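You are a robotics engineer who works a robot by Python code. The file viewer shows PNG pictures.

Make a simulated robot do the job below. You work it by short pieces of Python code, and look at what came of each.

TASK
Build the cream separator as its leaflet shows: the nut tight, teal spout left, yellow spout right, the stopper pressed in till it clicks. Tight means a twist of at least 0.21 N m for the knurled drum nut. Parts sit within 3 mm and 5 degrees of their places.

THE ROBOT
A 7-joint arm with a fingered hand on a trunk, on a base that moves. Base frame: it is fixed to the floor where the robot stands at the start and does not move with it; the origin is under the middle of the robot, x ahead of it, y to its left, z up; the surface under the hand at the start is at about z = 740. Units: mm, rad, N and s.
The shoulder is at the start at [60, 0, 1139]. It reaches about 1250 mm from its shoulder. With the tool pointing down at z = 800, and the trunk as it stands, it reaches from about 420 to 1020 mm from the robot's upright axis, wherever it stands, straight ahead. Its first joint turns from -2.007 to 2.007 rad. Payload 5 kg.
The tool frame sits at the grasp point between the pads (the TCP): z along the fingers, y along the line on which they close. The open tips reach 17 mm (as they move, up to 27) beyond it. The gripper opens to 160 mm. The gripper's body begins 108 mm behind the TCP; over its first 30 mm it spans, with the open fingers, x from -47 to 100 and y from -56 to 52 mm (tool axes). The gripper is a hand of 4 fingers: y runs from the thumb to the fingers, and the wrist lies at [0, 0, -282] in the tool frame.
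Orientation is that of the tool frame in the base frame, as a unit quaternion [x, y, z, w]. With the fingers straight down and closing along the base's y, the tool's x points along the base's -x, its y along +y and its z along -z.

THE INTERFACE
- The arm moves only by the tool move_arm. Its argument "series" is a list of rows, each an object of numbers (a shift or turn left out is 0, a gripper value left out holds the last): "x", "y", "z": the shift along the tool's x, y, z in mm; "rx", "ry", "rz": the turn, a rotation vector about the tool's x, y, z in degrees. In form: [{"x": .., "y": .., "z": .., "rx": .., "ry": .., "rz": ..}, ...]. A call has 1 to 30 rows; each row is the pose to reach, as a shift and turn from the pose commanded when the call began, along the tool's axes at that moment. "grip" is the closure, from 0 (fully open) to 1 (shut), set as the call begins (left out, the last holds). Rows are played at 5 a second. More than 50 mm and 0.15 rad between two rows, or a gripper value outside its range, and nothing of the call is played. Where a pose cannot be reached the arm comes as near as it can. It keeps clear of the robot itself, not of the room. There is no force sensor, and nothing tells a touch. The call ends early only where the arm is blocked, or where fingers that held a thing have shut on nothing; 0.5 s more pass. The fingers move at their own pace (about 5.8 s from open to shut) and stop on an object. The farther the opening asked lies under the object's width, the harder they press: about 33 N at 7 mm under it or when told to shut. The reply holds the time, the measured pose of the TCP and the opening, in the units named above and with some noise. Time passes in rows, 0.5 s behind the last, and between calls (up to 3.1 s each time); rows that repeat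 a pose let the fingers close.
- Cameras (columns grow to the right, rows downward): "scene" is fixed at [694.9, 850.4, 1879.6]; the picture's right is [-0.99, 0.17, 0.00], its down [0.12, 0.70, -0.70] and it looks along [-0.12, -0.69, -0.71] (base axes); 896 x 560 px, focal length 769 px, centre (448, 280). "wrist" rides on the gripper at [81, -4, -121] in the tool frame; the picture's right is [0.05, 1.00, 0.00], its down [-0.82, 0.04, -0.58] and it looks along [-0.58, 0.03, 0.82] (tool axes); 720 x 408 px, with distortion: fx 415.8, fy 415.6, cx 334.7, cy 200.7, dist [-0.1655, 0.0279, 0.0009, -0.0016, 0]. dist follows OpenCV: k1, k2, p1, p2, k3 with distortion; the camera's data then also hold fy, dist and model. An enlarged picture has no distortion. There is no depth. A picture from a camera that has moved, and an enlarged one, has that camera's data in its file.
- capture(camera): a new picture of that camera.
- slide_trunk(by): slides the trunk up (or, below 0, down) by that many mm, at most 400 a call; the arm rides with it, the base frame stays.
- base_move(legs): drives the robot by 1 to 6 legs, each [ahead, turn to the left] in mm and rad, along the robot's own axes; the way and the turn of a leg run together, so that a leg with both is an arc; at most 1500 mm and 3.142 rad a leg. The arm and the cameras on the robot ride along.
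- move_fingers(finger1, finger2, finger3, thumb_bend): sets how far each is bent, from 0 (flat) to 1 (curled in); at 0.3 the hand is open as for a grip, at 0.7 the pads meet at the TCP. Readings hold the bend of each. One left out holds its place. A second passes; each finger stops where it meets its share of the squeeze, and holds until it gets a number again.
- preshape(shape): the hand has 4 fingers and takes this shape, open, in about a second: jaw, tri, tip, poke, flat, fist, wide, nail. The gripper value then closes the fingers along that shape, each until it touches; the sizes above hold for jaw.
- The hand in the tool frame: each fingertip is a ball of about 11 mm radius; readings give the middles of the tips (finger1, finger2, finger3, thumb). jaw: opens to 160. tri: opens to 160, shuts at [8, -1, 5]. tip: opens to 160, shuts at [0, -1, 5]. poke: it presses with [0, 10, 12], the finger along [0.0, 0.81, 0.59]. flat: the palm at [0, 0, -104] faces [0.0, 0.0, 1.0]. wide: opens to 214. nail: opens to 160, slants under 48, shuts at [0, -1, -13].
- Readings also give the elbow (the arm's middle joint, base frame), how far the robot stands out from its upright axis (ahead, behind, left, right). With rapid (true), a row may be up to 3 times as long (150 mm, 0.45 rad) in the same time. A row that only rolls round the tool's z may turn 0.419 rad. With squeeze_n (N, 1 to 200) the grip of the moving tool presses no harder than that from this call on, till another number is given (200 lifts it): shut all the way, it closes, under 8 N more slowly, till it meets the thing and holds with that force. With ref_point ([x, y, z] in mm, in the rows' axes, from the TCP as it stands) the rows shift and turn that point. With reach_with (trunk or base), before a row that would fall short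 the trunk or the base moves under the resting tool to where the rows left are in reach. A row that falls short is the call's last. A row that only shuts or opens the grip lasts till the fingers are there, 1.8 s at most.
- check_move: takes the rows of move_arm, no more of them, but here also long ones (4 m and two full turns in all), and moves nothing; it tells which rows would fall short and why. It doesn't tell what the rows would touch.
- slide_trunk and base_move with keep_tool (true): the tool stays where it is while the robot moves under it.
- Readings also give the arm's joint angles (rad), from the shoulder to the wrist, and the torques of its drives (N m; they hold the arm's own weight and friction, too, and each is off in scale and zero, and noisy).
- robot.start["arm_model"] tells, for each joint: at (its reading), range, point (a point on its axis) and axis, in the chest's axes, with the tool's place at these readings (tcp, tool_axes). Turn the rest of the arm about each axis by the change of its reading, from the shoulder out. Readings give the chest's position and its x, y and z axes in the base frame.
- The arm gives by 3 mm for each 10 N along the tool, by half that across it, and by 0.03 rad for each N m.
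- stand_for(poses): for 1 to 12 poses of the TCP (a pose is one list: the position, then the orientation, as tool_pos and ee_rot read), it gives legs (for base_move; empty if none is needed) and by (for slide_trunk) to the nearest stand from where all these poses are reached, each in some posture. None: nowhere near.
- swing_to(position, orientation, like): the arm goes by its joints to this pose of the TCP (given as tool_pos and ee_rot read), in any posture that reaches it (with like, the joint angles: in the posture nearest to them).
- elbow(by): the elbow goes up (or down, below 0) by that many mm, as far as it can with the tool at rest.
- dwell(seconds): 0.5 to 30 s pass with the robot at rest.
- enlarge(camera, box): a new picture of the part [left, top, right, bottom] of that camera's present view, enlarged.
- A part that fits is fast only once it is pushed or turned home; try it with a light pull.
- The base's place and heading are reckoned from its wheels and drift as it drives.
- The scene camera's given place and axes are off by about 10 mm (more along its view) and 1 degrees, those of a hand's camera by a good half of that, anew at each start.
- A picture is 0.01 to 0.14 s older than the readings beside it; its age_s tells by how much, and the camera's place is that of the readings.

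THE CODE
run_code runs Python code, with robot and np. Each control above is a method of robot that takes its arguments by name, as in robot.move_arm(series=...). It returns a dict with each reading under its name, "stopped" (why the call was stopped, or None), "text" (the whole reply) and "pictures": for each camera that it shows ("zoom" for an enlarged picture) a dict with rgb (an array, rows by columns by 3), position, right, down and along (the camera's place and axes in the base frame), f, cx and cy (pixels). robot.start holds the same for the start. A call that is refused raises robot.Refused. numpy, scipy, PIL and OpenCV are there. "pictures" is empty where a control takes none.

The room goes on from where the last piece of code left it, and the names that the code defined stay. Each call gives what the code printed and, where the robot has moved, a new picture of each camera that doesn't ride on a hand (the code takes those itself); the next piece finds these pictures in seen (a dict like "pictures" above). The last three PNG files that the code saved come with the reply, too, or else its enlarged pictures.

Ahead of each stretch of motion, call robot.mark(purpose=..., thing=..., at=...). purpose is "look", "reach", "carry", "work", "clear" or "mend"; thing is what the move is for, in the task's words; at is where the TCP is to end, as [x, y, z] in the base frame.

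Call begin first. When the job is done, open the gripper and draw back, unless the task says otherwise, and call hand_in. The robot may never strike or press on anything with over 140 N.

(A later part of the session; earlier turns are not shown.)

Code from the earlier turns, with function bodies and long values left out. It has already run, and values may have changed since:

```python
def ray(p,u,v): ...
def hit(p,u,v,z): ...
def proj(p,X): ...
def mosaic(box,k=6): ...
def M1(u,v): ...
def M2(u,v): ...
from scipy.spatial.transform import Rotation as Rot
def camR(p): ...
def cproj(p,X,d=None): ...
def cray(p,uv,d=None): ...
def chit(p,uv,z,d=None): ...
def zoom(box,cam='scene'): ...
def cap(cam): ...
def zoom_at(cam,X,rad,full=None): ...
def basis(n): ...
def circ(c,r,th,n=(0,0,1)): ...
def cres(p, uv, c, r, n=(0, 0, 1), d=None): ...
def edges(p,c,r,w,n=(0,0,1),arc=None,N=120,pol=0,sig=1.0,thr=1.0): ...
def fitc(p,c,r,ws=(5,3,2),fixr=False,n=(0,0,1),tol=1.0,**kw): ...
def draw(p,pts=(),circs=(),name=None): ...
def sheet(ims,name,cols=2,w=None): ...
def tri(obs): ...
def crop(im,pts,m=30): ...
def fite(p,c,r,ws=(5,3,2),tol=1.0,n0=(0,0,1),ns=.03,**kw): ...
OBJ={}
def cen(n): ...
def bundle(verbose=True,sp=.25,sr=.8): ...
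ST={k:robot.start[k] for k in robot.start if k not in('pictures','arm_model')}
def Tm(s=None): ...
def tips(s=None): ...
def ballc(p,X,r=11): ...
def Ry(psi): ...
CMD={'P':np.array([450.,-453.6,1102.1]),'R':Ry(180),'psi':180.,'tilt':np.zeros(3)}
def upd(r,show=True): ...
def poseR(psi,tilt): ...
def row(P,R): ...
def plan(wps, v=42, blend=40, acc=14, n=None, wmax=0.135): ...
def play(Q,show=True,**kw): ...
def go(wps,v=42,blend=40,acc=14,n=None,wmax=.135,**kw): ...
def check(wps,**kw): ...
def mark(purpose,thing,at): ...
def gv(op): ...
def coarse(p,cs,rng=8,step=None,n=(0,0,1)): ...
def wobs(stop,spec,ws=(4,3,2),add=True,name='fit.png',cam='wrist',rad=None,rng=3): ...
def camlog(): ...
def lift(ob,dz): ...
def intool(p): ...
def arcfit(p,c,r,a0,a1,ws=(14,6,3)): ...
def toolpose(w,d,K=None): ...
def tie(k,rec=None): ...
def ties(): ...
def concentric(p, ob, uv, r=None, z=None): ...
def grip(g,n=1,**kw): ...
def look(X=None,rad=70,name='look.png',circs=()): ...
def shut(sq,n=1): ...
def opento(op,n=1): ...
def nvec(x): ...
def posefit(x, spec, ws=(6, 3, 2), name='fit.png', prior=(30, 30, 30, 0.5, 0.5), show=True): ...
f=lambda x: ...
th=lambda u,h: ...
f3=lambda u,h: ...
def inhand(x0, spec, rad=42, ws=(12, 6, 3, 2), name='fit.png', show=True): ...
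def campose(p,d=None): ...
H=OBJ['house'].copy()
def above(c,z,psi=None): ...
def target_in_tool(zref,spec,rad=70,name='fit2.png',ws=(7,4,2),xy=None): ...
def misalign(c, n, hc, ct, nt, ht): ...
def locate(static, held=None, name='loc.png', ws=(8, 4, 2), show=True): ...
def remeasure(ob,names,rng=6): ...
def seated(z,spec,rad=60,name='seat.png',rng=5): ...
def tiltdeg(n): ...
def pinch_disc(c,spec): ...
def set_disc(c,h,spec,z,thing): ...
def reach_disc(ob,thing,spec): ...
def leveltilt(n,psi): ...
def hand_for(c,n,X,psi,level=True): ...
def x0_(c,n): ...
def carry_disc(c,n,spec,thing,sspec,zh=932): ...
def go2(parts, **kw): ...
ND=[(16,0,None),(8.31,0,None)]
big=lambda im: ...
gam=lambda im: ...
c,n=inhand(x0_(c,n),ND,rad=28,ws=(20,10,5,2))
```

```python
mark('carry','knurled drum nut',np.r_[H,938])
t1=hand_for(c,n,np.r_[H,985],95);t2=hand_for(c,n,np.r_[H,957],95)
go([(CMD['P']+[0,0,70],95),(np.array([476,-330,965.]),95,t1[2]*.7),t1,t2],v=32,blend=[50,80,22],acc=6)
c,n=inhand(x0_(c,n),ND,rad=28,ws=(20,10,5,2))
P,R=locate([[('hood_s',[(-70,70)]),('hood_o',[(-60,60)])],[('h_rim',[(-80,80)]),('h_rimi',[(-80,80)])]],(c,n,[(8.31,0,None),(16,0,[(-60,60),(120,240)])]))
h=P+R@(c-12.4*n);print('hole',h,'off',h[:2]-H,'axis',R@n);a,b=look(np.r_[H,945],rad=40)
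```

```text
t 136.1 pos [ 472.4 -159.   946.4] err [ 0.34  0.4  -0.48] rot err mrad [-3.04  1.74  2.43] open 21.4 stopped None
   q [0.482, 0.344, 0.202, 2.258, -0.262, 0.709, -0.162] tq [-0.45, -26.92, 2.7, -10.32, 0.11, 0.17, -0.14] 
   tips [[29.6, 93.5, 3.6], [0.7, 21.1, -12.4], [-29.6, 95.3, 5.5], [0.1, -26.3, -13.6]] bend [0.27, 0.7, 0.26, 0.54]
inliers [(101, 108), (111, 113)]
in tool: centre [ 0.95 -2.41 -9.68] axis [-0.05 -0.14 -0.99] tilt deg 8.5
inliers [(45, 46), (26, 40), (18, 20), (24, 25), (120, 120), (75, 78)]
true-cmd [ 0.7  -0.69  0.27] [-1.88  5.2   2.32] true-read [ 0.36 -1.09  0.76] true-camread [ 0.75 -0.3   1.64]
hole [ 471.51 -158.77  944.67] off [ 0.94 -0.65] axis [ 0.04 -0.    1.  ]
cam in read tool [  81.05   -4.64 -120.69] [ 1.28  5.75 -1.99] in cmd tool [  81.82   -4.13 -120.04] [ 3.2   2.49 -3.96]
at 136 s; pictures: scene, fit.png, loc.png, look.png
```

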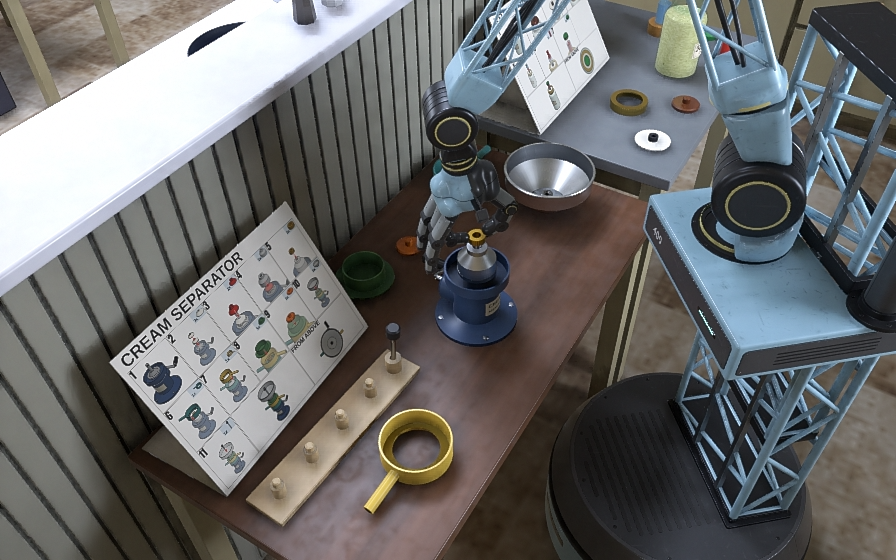

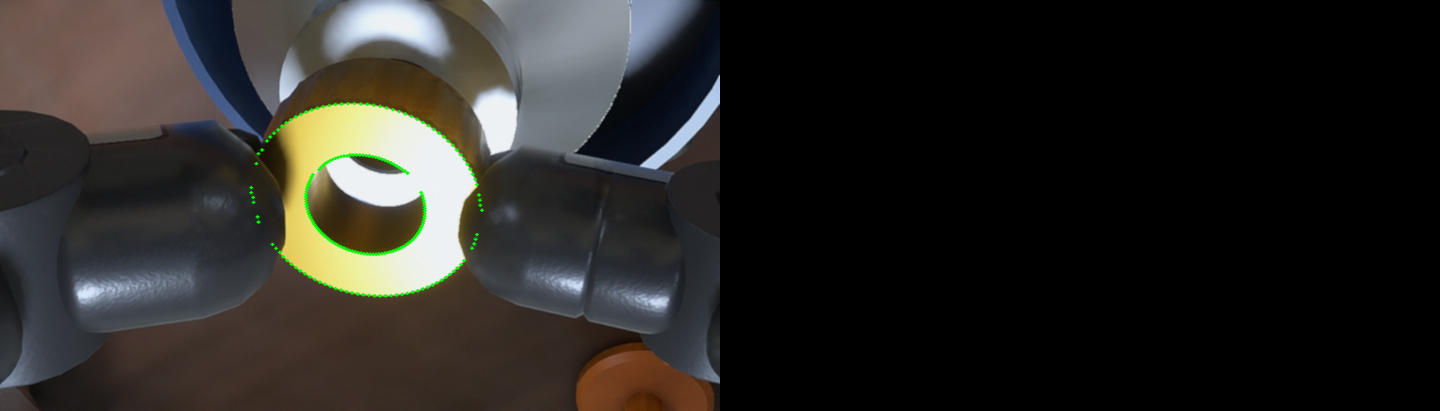

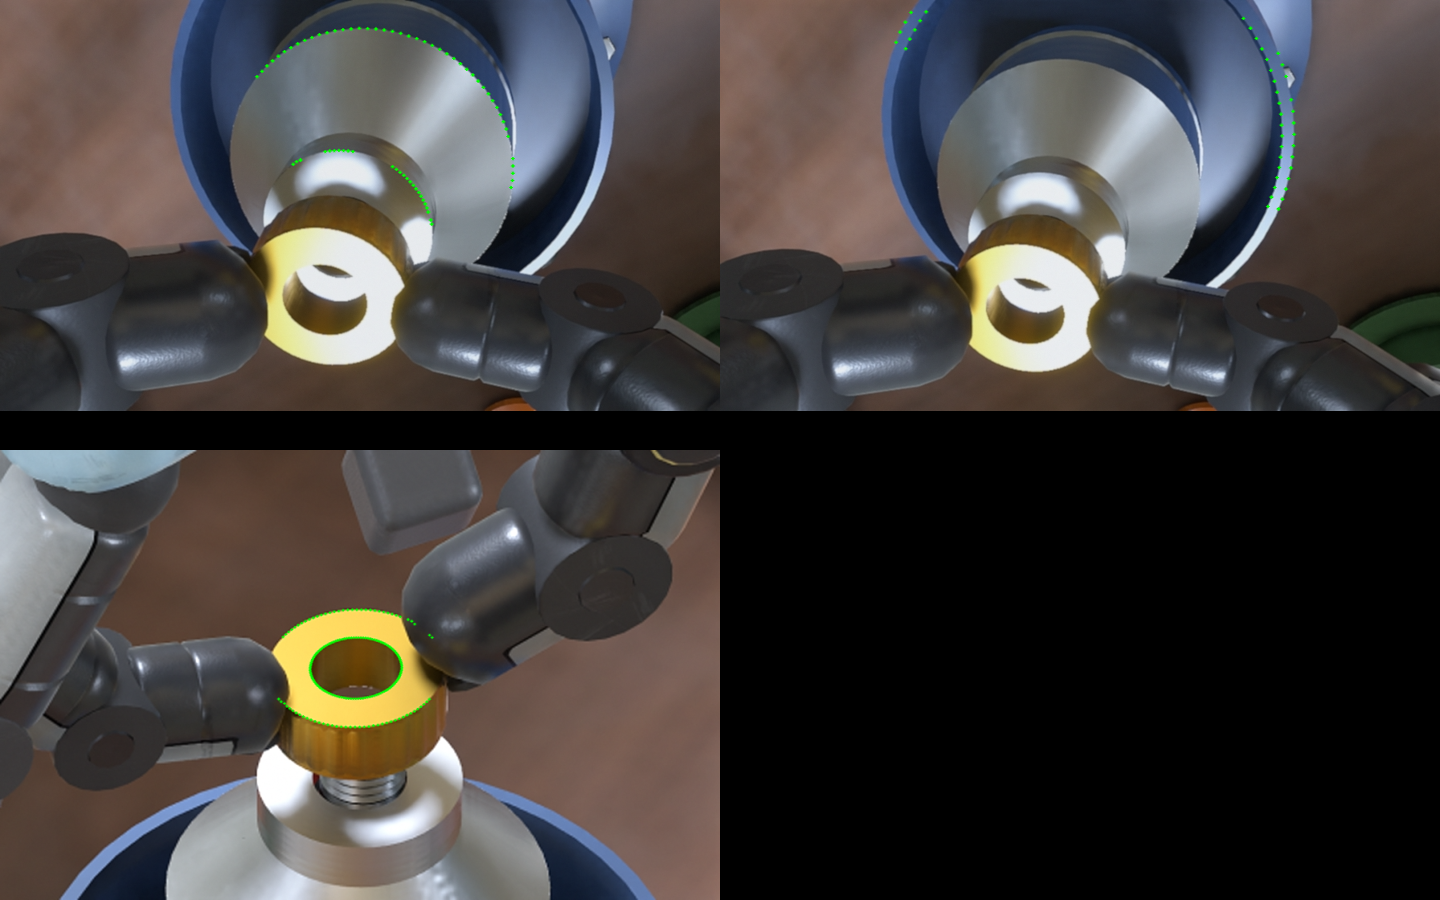

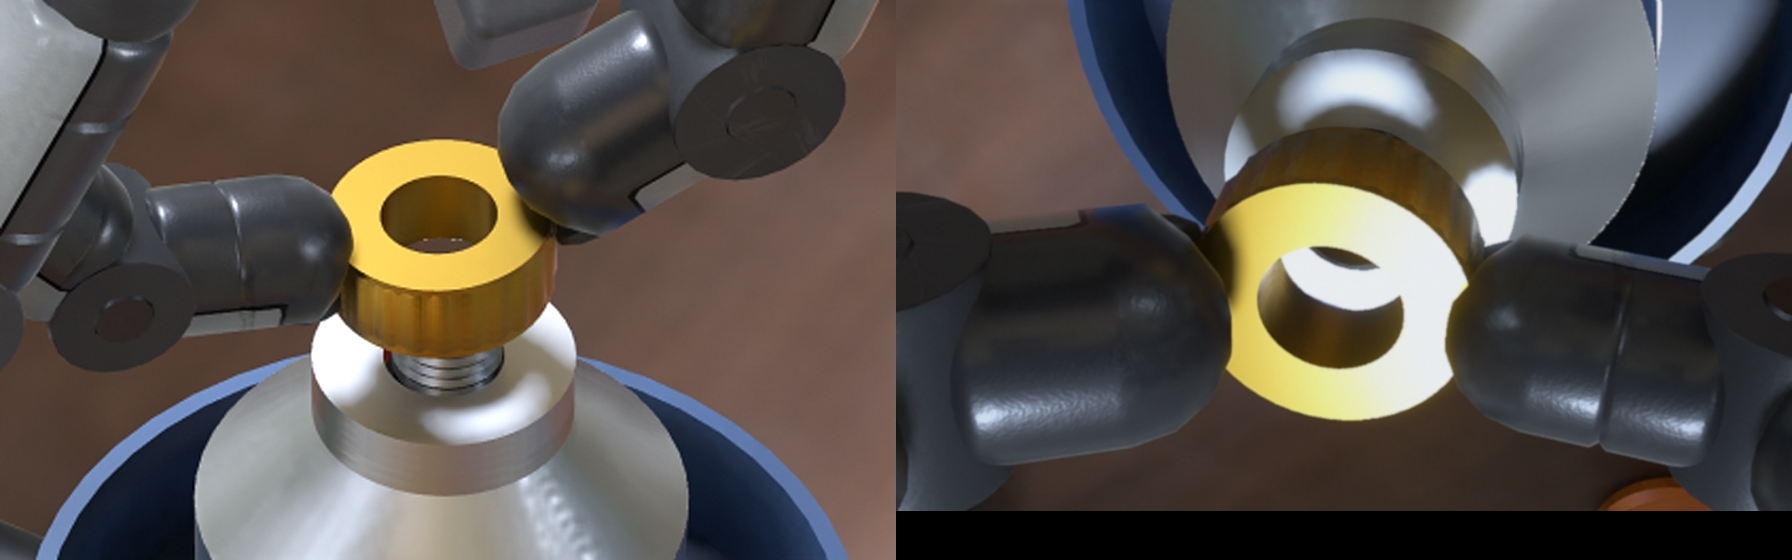

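```python
e=(P-CMD['P']);e[:2]*=.8
go([hand_for(c,n,np.r_[H,954]-e,95),hand_for(c,n,np.r_[H,946.5]-e,95)],v=2,acc=1.5,blend=1,wmax=.02)
def nutstate():
    global c,n,P,R
    c,n=inhand(x0_(c,n),ND,rad=28,ws=(20,10,5,2))
    P,R=locate([[('hood_s',[(-70,70)]),('hood_o',[(-60,60)])],[('h_rim',[(-80,80)]),('h_rimi',[(-80,80)])]],(c,n,[(8.31,0,None),(16,0,[(-60,60),(120,240)])]))
    h=P+R@c;print('nut top',h,'off',h[:2]-H,'axis',R@n);look(np.r_[H,942],rad=40)
nutstate()
```

```text
t 137.7 pos [ 471.5 -159.5  940.4] err [ 0.33 -0.62  4.04] rot err mrad [-3.66  3.35 -0.59] open 20.7 stopped None
   q [0.48, 0.342, 0.197, 2.283, -0.271, 0.66, -0.152] tq [-1.27, -21.3, 0.76, -7.57, 0.18, -0.6, -0.15] 
   tips [[29.6, 93.5, 3.6], [-0.7, 19.8, -11.0], [-29.6, 94.0, 5.1], [0.9, -25.5, -13.9]] bend [0.27, 0.71, 0.27, 0.54]
inliers [(97, 107), (120, 120)]
in tool: centre [ 0.75 -2.04 -8.33] axis [-0.04 -0.15 -0.99] tilt deg 8.7
inliers [(43, 47), (30, 39), (20, 23), (28, 28), (119, 120), (77, 80)]
true-cmd [ 0.27 -0.52  4.2 ] [-0.57  4.87 -0.49] true-read [-0.06  0.11  0.16] true-camread [0.75 1.41 0.93]
nut top [ 470.52 -158.32  949.05] off [-0.04 -0.2 ] axis [-0.    0.01  1.  ]
cam in read tool [  80.73   -5.21 -120.61] [ 1.32  4.55 -2.91] in cmd tool [  80.28   -4.98 -124.37] [ 5.01  1.31 -2.02]
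at 138 s; pictures: scene, fit.png, loc.png, look.png
```

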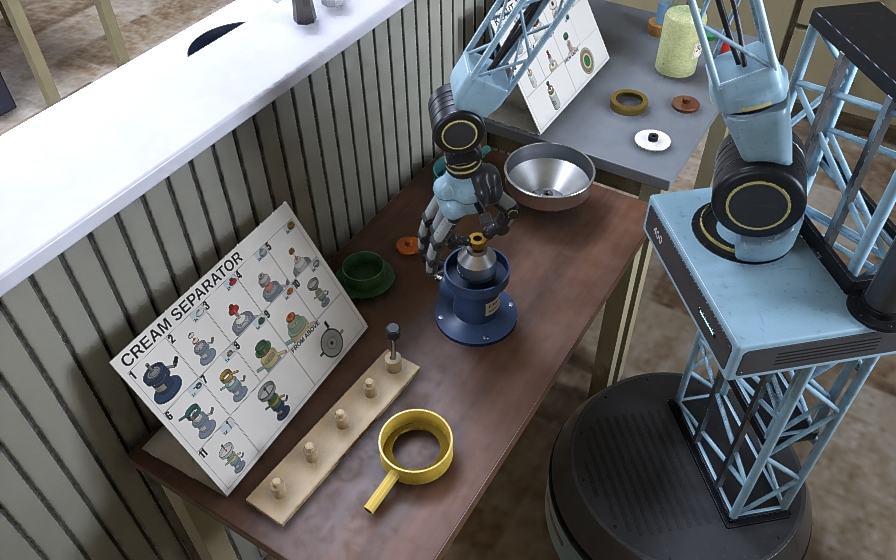

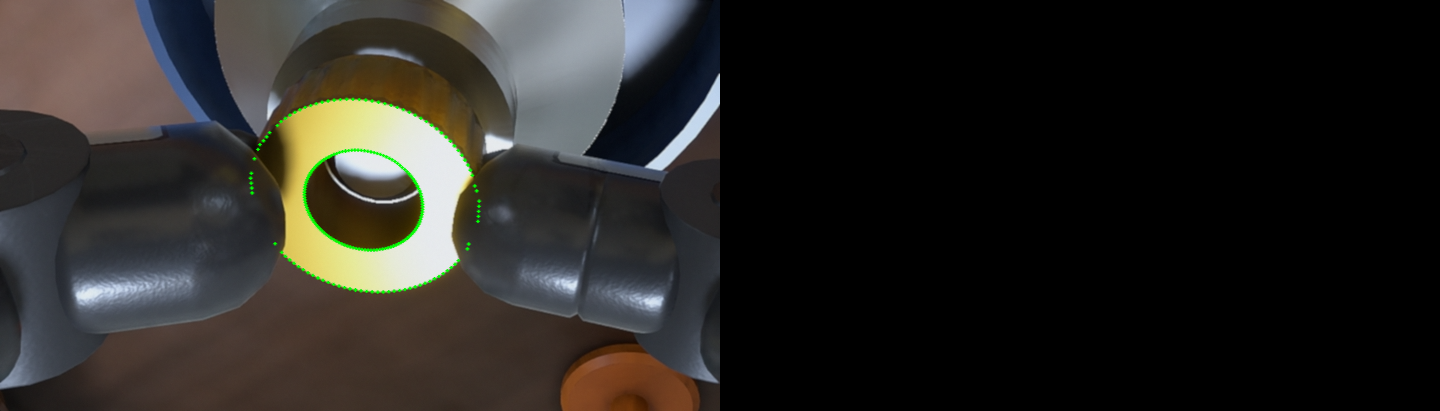

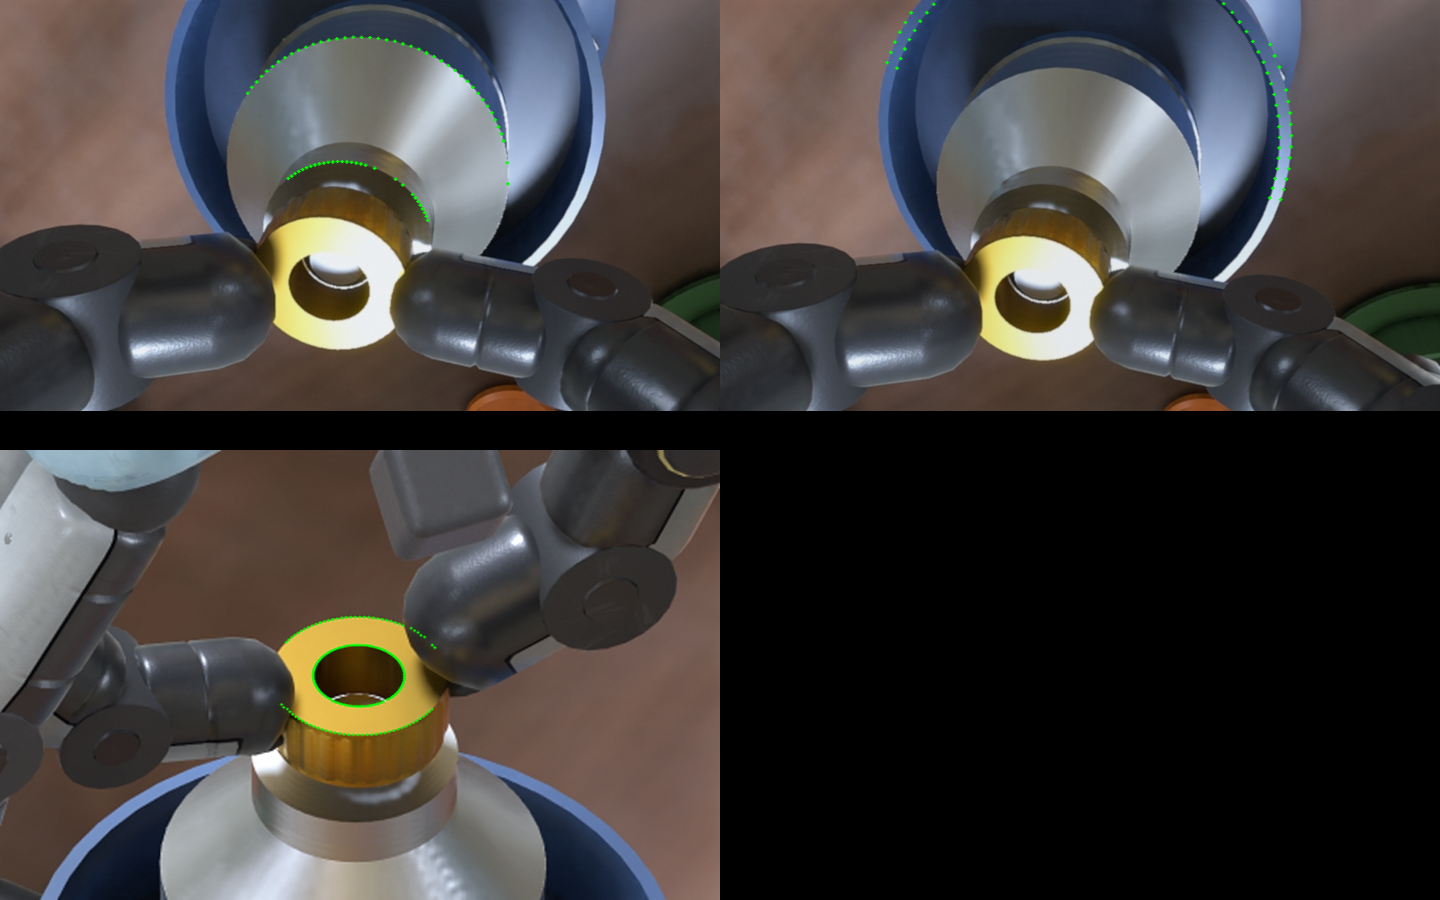

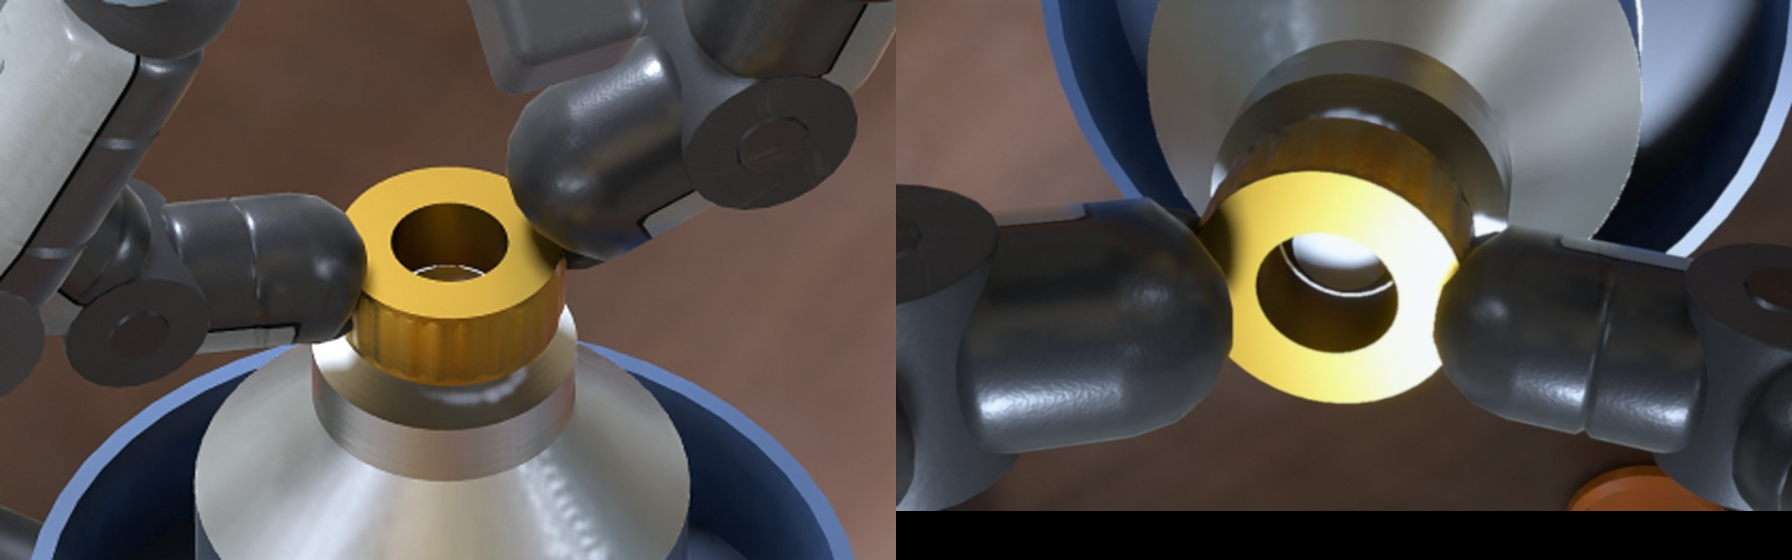

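```python
def screw(dpsi,dz,step=8.,centre=None,dz0=0,**kw):
    k=int(np.ceil(abs(dpsi)/step))+1;u=np.cumsum(np.r_[.5,np.ones(k-2),.5]) if k>2 else np.array([.5,1.]);u/=u[-1]
    C=np.r_[H if centre is None else centre,0];Q=[]
    for i,s in enumerate(u):
        Rz=Rot.from_euler('z',dpsi*s,degrees=True)
        Q.append(np.r_[C+Rz.apply(CMD['P']-C)+[0,0,dz*s+dz0*min(1,(i+1)/3)],CMD['psi']+dpsi*s,Rz.apply(CMD['tilt'])])
    return play(np.array(Q),**kw)
mark('work','knurled drum nut',CMD['P'])
screw(-120,-.8,dz0=1.5,centre=H-[.2,-.3])
nutstate()
```

```text
t 141.3 pos [ 468.9 -158.8  940.5] err [-0.15 -0.82  3.44] rot err mrad [ 4.66 -2.48 -2.67] open 20.6 stopped None
   q [0.365, 0.309, -0.106, 2.334, 0.325, 0.578, 1.26] tq [-2.32, -21.1, 1.37, -7.51, 0.42, 0.52, -0.15] 
   tips [[29.6, 93.5, 3.6], [0.5, 20.9, -11.3], [-29.6, 94.0, 5.1], [0.9, -25.5, -13.9]] bend [0.27, 0.7, 0.27, 0.54]
inliers [(93, 105), (118, 120)]
in tool: centre [ 0.96 -1.75 -8.49] axis [-0.05 -0.14 -0.99] tilt deg 8.6
inliers [(47, 47), (33, 40), (25, 25), (28, 28), (64, 99), (36, 61)]
true-cmd [ 0.05 -0.22  2.72] [ 6.74 -3.67 -2.67] true-read [ 0.2   0.6  -0.72] true-camread [ 0.34 -0.27  0.33]
nut top [ 470.53 -158.34  948.38] off [-0.04 -0.22] axis [-0. -0.  1.]
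cam in read tool [  81.95   -5.21 -120.06] [-0.76  0.53 -2.64] in cmd tool [  81.93   -4.05 -123.67] [ 4.63  1.17 -0.28]
at 141 s; pictures: scene, fit.png, loc.png, look.png
```

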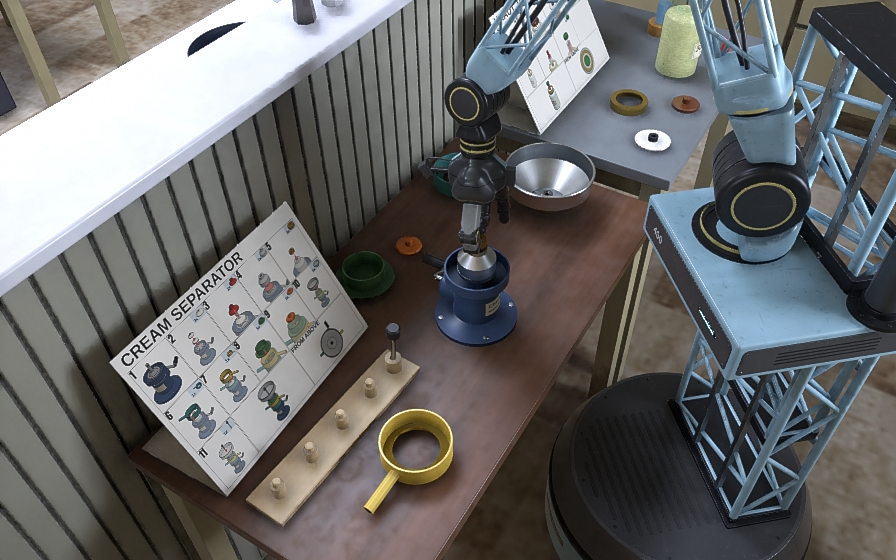

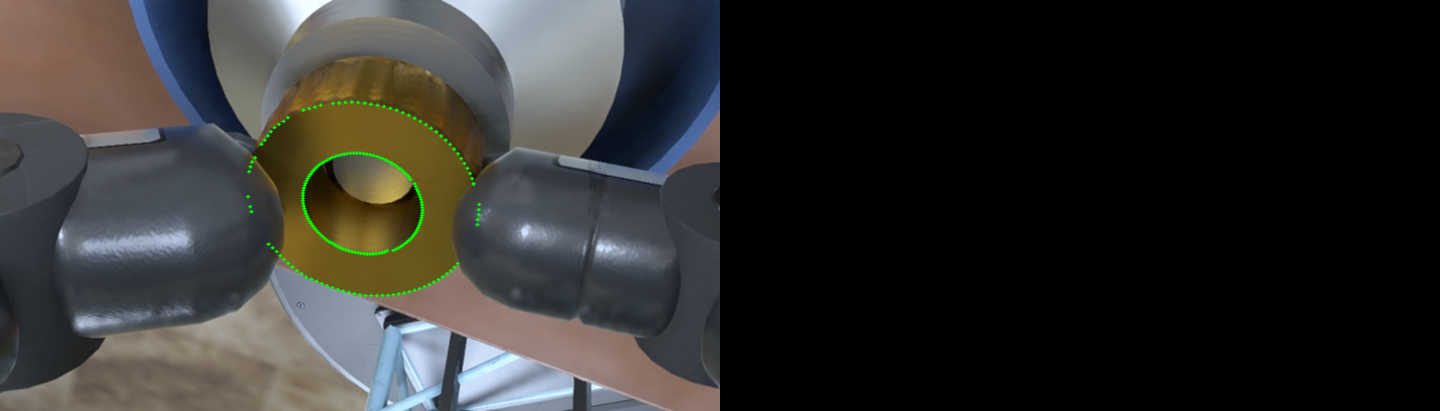

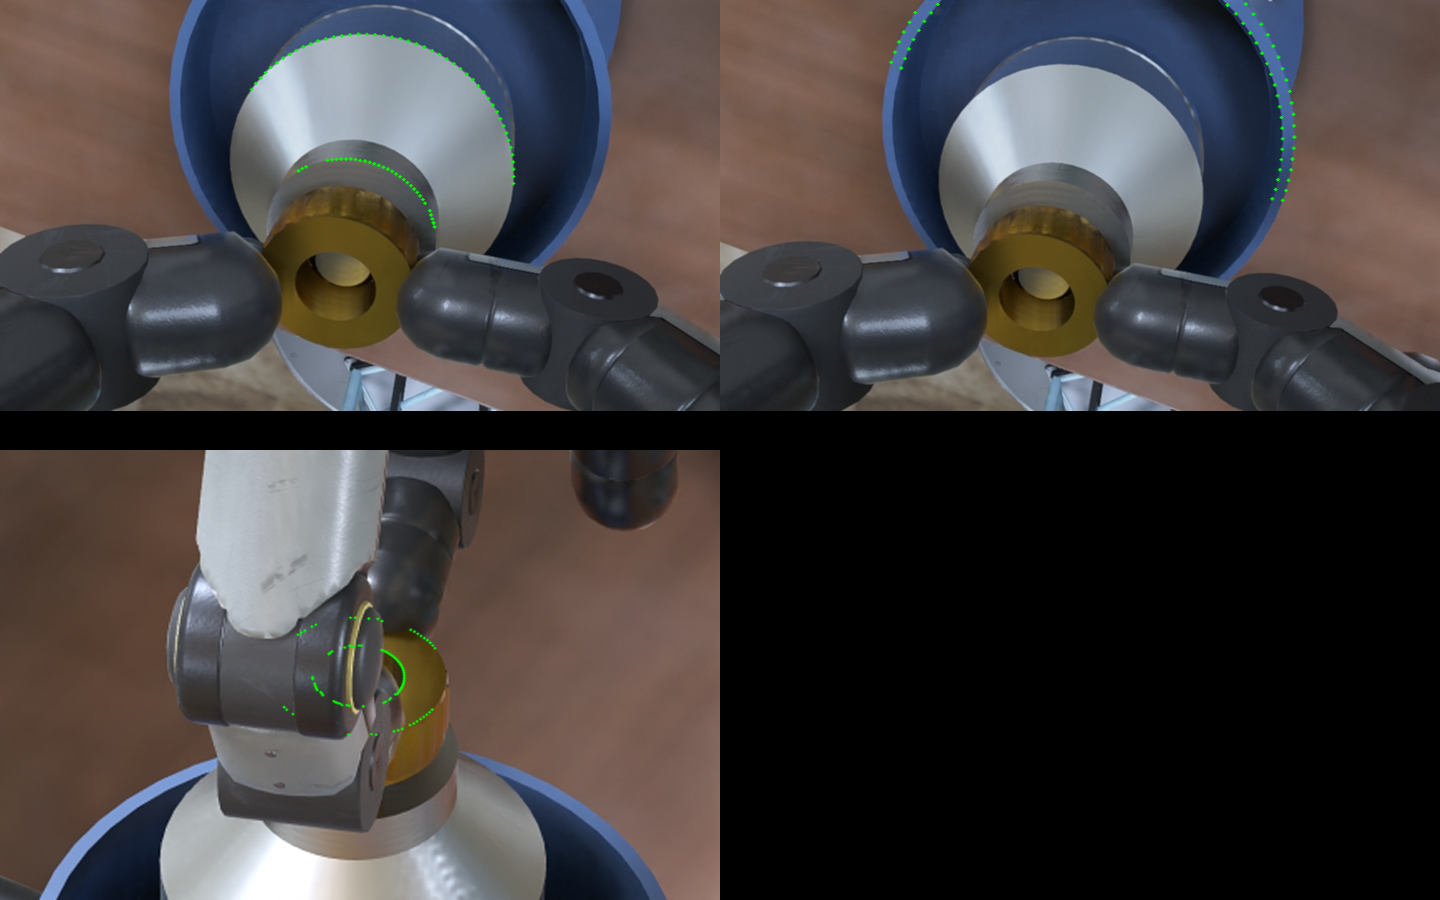

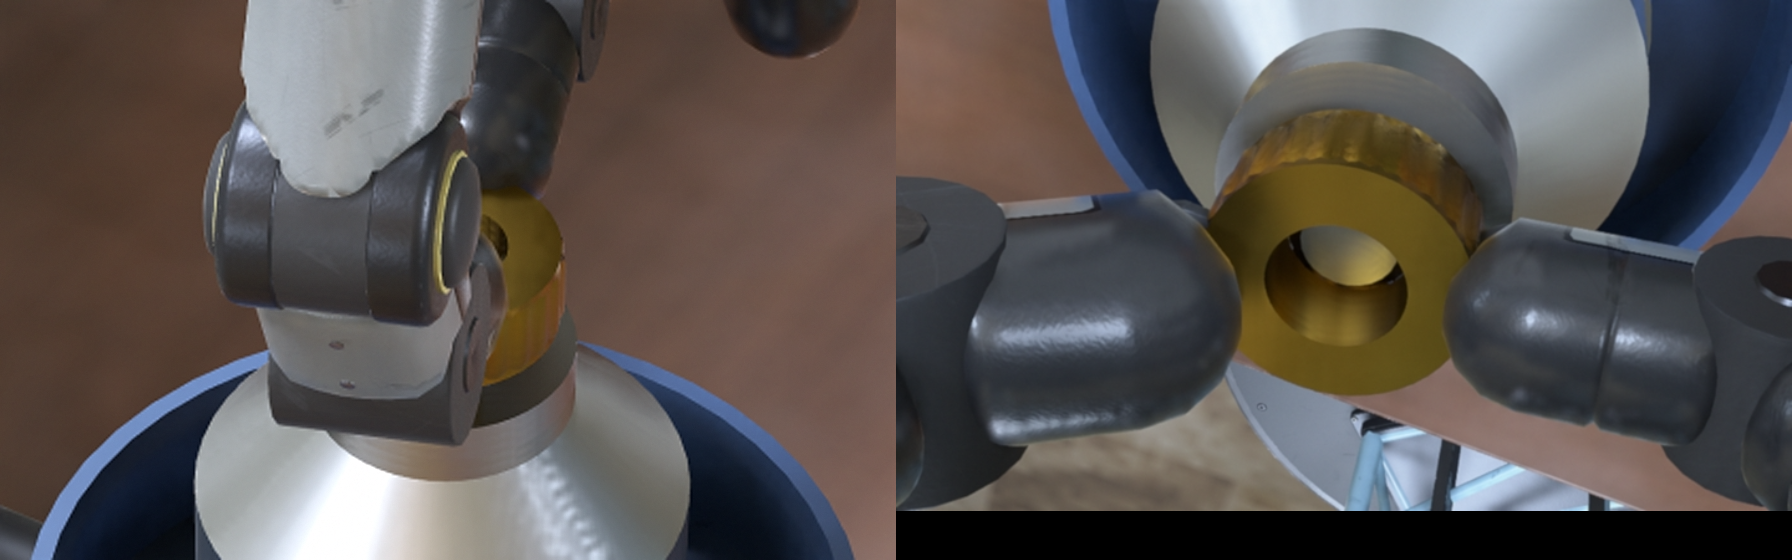

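```python
print(ST["joints allow a turn about the tool's z of"])
screw(-85,-.5,dz0=1.5,centre=H-[.1,-.1])
nutstate()
opento(44)
a,b=look(np.r_[H,942],rad=40)
zn=seated(948,[(8.31,0,None),(16,0,None)],rad=40,rng=2)
```

```text
[2.618, -5.76]
t 144.0 pos [ 470.3 -157.3  939.6] err [-0.08 -0.69  1.54] rot err mrad [-3.51 -6.15  2.43] open 20.1 stopped None
   q [-0.031, 0.264, -0.469, 2.456, 0.532, 0.349, 2.578] tq [-1.55, -18.42, 0.66, -9.12, 0.36, 0.39, -0.12] 
   tips [[29.6, 93.5, 3.6], [0.5, 20.9, -11.3], [-29.6, 94.0, 5.1], [0.0, -24.4, -13.3]] bend [0.27, 0.7, 0.27, 0.55]
inliers [(97, 105), (120, 120)]
in tool: centre [ 0.85 -1.65 -8.01] axis [-0.04 -0.14 -0.99] tilt deg 8.6
inliers [(45, 46), (38, 38), (24, 26), (28, 28), (120, 120), (74, 79)]
true-cmd [ 0.17 -0.32  1.85] [-3.54 -6.17  2.41] true-read [0.25 0.37 0.3 ] true-camread [ 0.81 -1.51  0.22]
nut top [ 470.57 -158.23  948.02] off [ 0.   -0.11] axis [-0. -0.  1.]
cam in read tool [  80.41   -2.89 -121.69] [ 2.74  3.85 -0.39] in cmd tool [  80.91   -2.66 -123.31] [ 9.59  4.67 -3.28]
t 145.7 pos [ 470.3 -156.3  937.4] err [-0.08  0.31 -0.66] rot err mrad [-4.28 -1.65  4.01] open 42.2 stopped None
   q [-0.031, 0.269, -0.468, 2.454, 0.536, 0.351, 2.576] tq [-0.42, -21.45, -1.39, -8.56, 0.16, -0.23, -0.17] 
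   tips [[30.2, 124.2, -13.8], [0.1, 32.5, -11.4], [-29.7, 122.9, -14.1], [-0.2, -34.8, -14.3]] bend [0.03, 0.63, 0.03, 0.5]
cam in read tool [  81.14   -3.61 -122.18] [ 0.81  1.74 -0.1 ] in cmd tool [  80.55   -3.36 -121.78] [ 3.62  4.59 -4.69]
inliers [(120, 120), (120, 120)]
if on the axis: z 948.13 side offset [-0.05  0.01] tilt deg [-0.09  0.01]
at 146 s; pictures: scene, loc.png, look.png, seat.png
```

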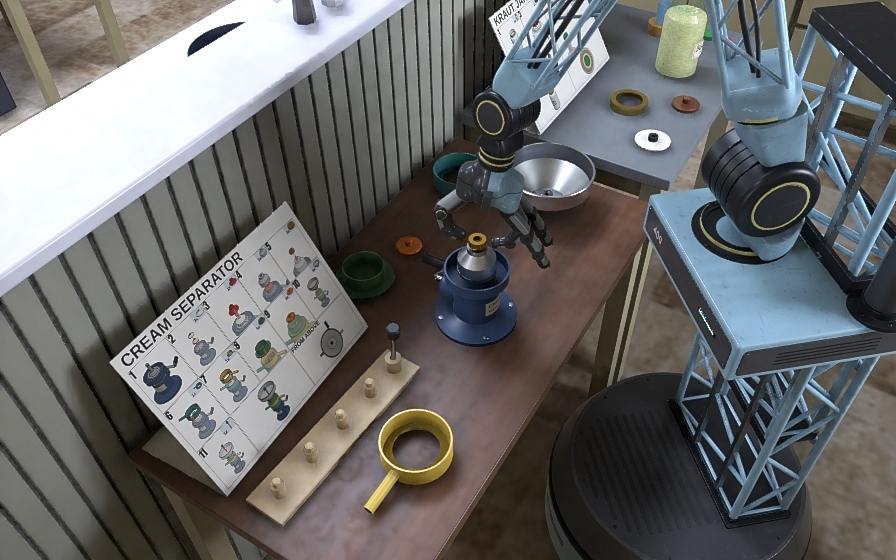

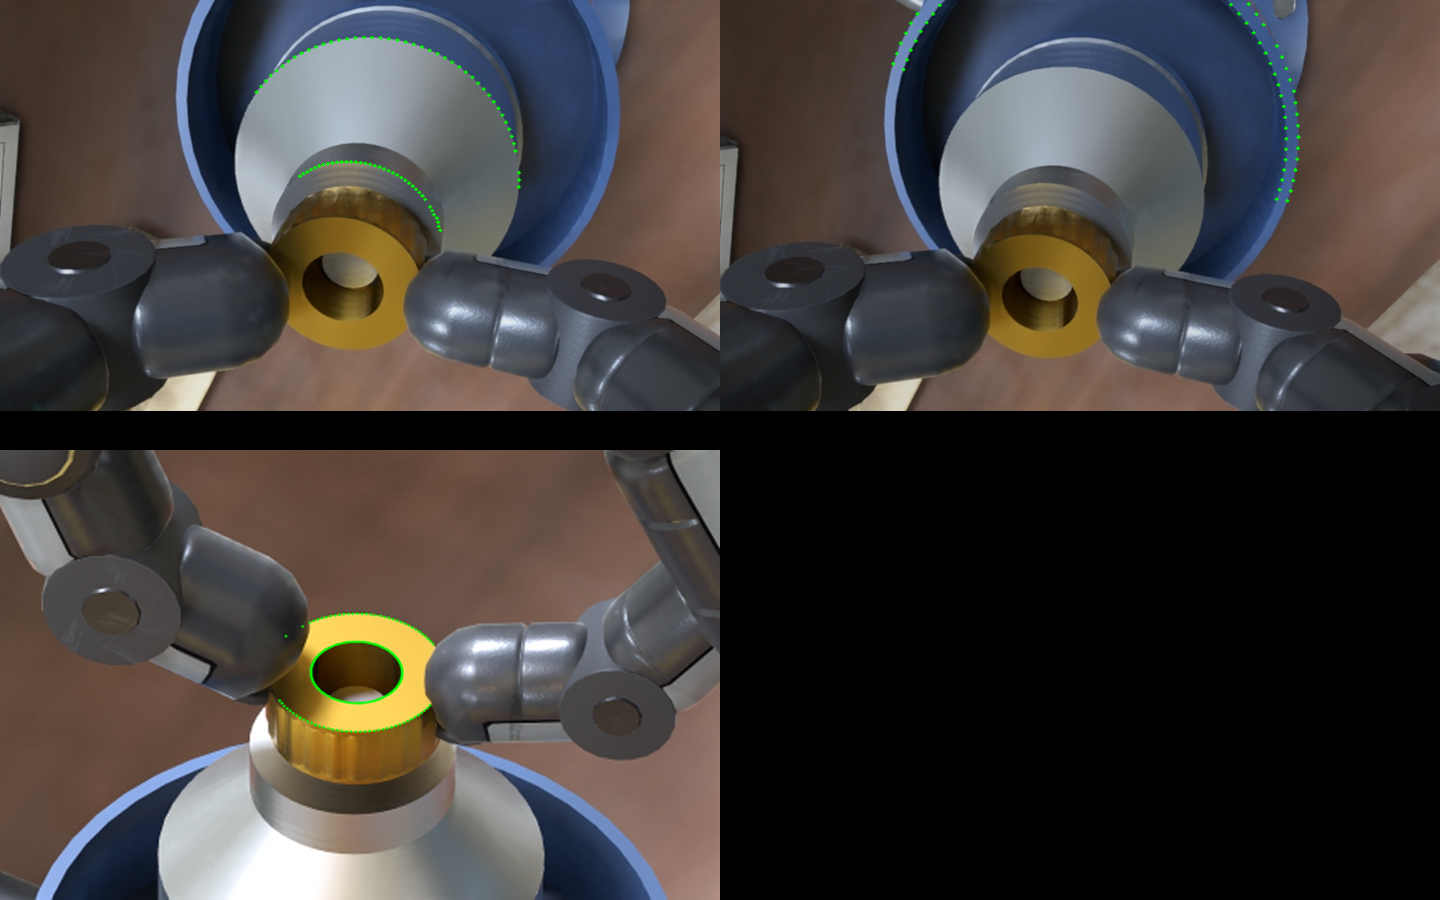

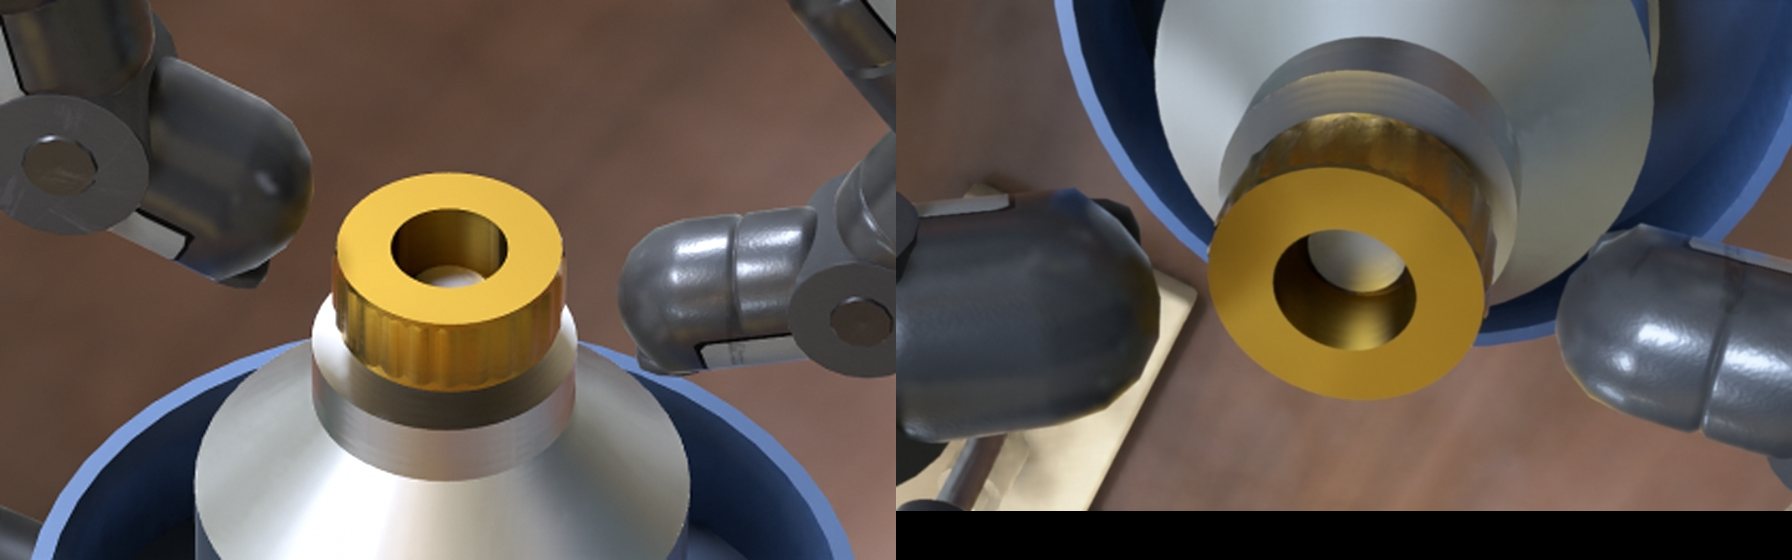

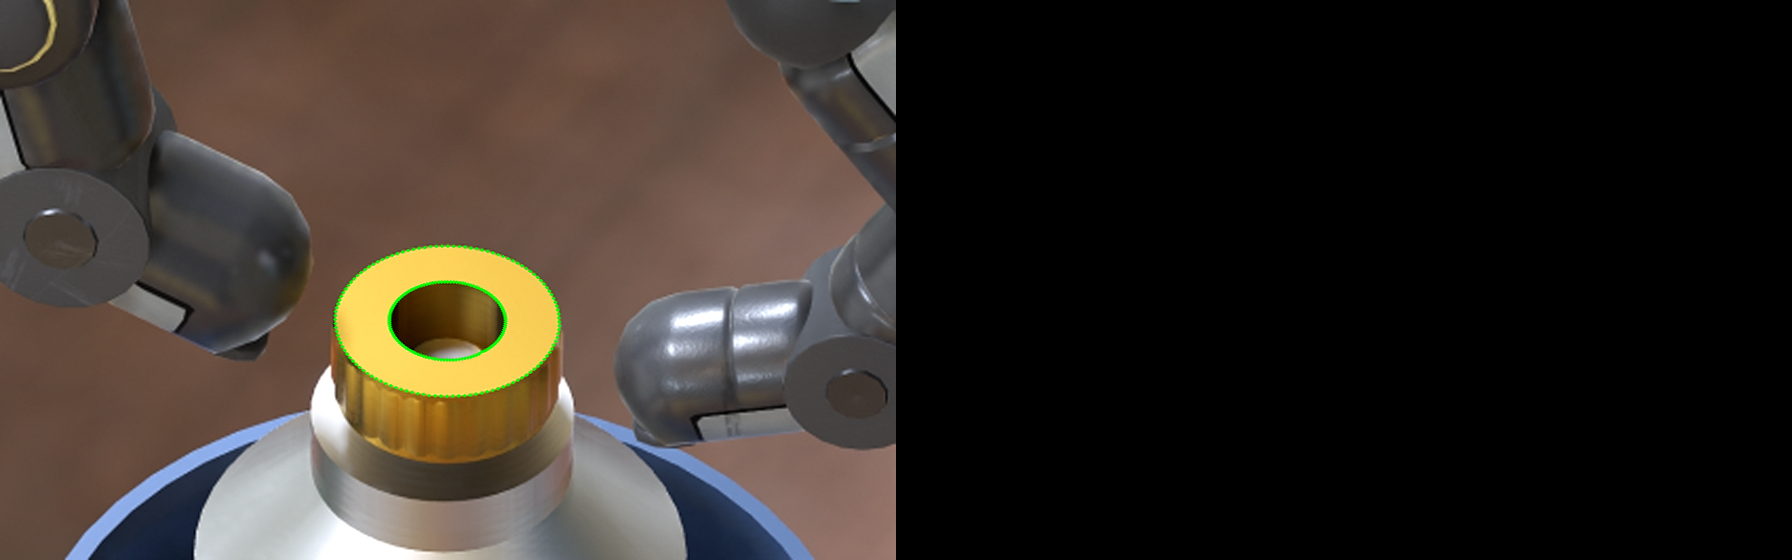

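```python
upd(robot.preshape(shape='tip'))
HC=H+[0,.1]
def roll_rows(psi1,z1,step,P0=None,psi0=None):
    P0=CMD['P'] if P0 is None else P0;psi0=CMD['psi'] if psi0 is None else psi0
    k=int(np.ceil(abs(psi1-psi0)/step))+1;u=np.cumsum(np.r_[.5,np.ones(k-2),.5]);u/=u[-1]
    return np.array([np.r_[P0[:2],P0[2]+(z1-P0[2])*s,psi0+(psi1-psi0)*s,0,0,0] for s in u])
Q1=plan([(np.r_[HC,948],-100,np.zeros(3))],v=10,acc=8)
Q2=roll_rows(245,948,18,Q1[-1,:3],-100)
mark('reach','knurled drum nut',np.r_[HC,948])
play(np.r_[Q1,Q2],grip=gv(44),squeeze_n=15);print(ST["joints allow a turn about the tool's z of"])
c,n=inhand([0,0,0,0,0],ND,rad=28);a,b=look(np.r_[H,942],rad=40)
```

```text
t 146.6 pos [ 470.2 -156.3  937.3] err [-0.18  0.31 -0.76] rot err mrad [-4.28 -1.65  4.01] open 158.8 stopped None
   q [-0.031, 0.269, -0.468, 2.454, 0.536, 0.351, 2.576] tq [-0.64, -21.25, -0.63, -9.35, 0.23, -0.21, -0.22] 
   tips [[29.6, 124.2, -14.6], [-0.5, 89.1, 7.8], [-30.0, 124.9, -14.4], [-0.1, -89.8, 5.2]] bend [0.02, 0.31, 0.01, 0.32]
t 151.9 pos [ 471.  -157.7  948.2] err [0.43 0.32 0.2 ] rot err mrad [-2.76  0.61  4.36] open 44.4 stopped None
   q [1.112, 0.379, 0.843, 2.356, -0.525, 0.59, -2.564] tq [-0.71, -20.3, 4.48, -10.15, 0.08, 0.01, -0.32] 
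   tips [[30.0, 124.8, -14.9], [0.9, 31.5, 6.2], [-29.3, 123.9, -14.0], [0.0, -35.1, 4.3]] bend [0.01, 0.59, 0.02, 0.59]
[6.283, -1.047]
inliers [(113, 119), (120, 120)]
in tool: centre [ 1.16  0.52 -0.39] axis [ 0. -0. -1.] tilt deg 0.2
cam in read tool [  79.7    -2.52 -120.48] [4.72 3.82 1.26] in cmd tool [  78.88   -3.05 -120.9 ] [ 5.35  6.58 -3.11]
at 152 s; pictures: scene, fit.png, look.png
```

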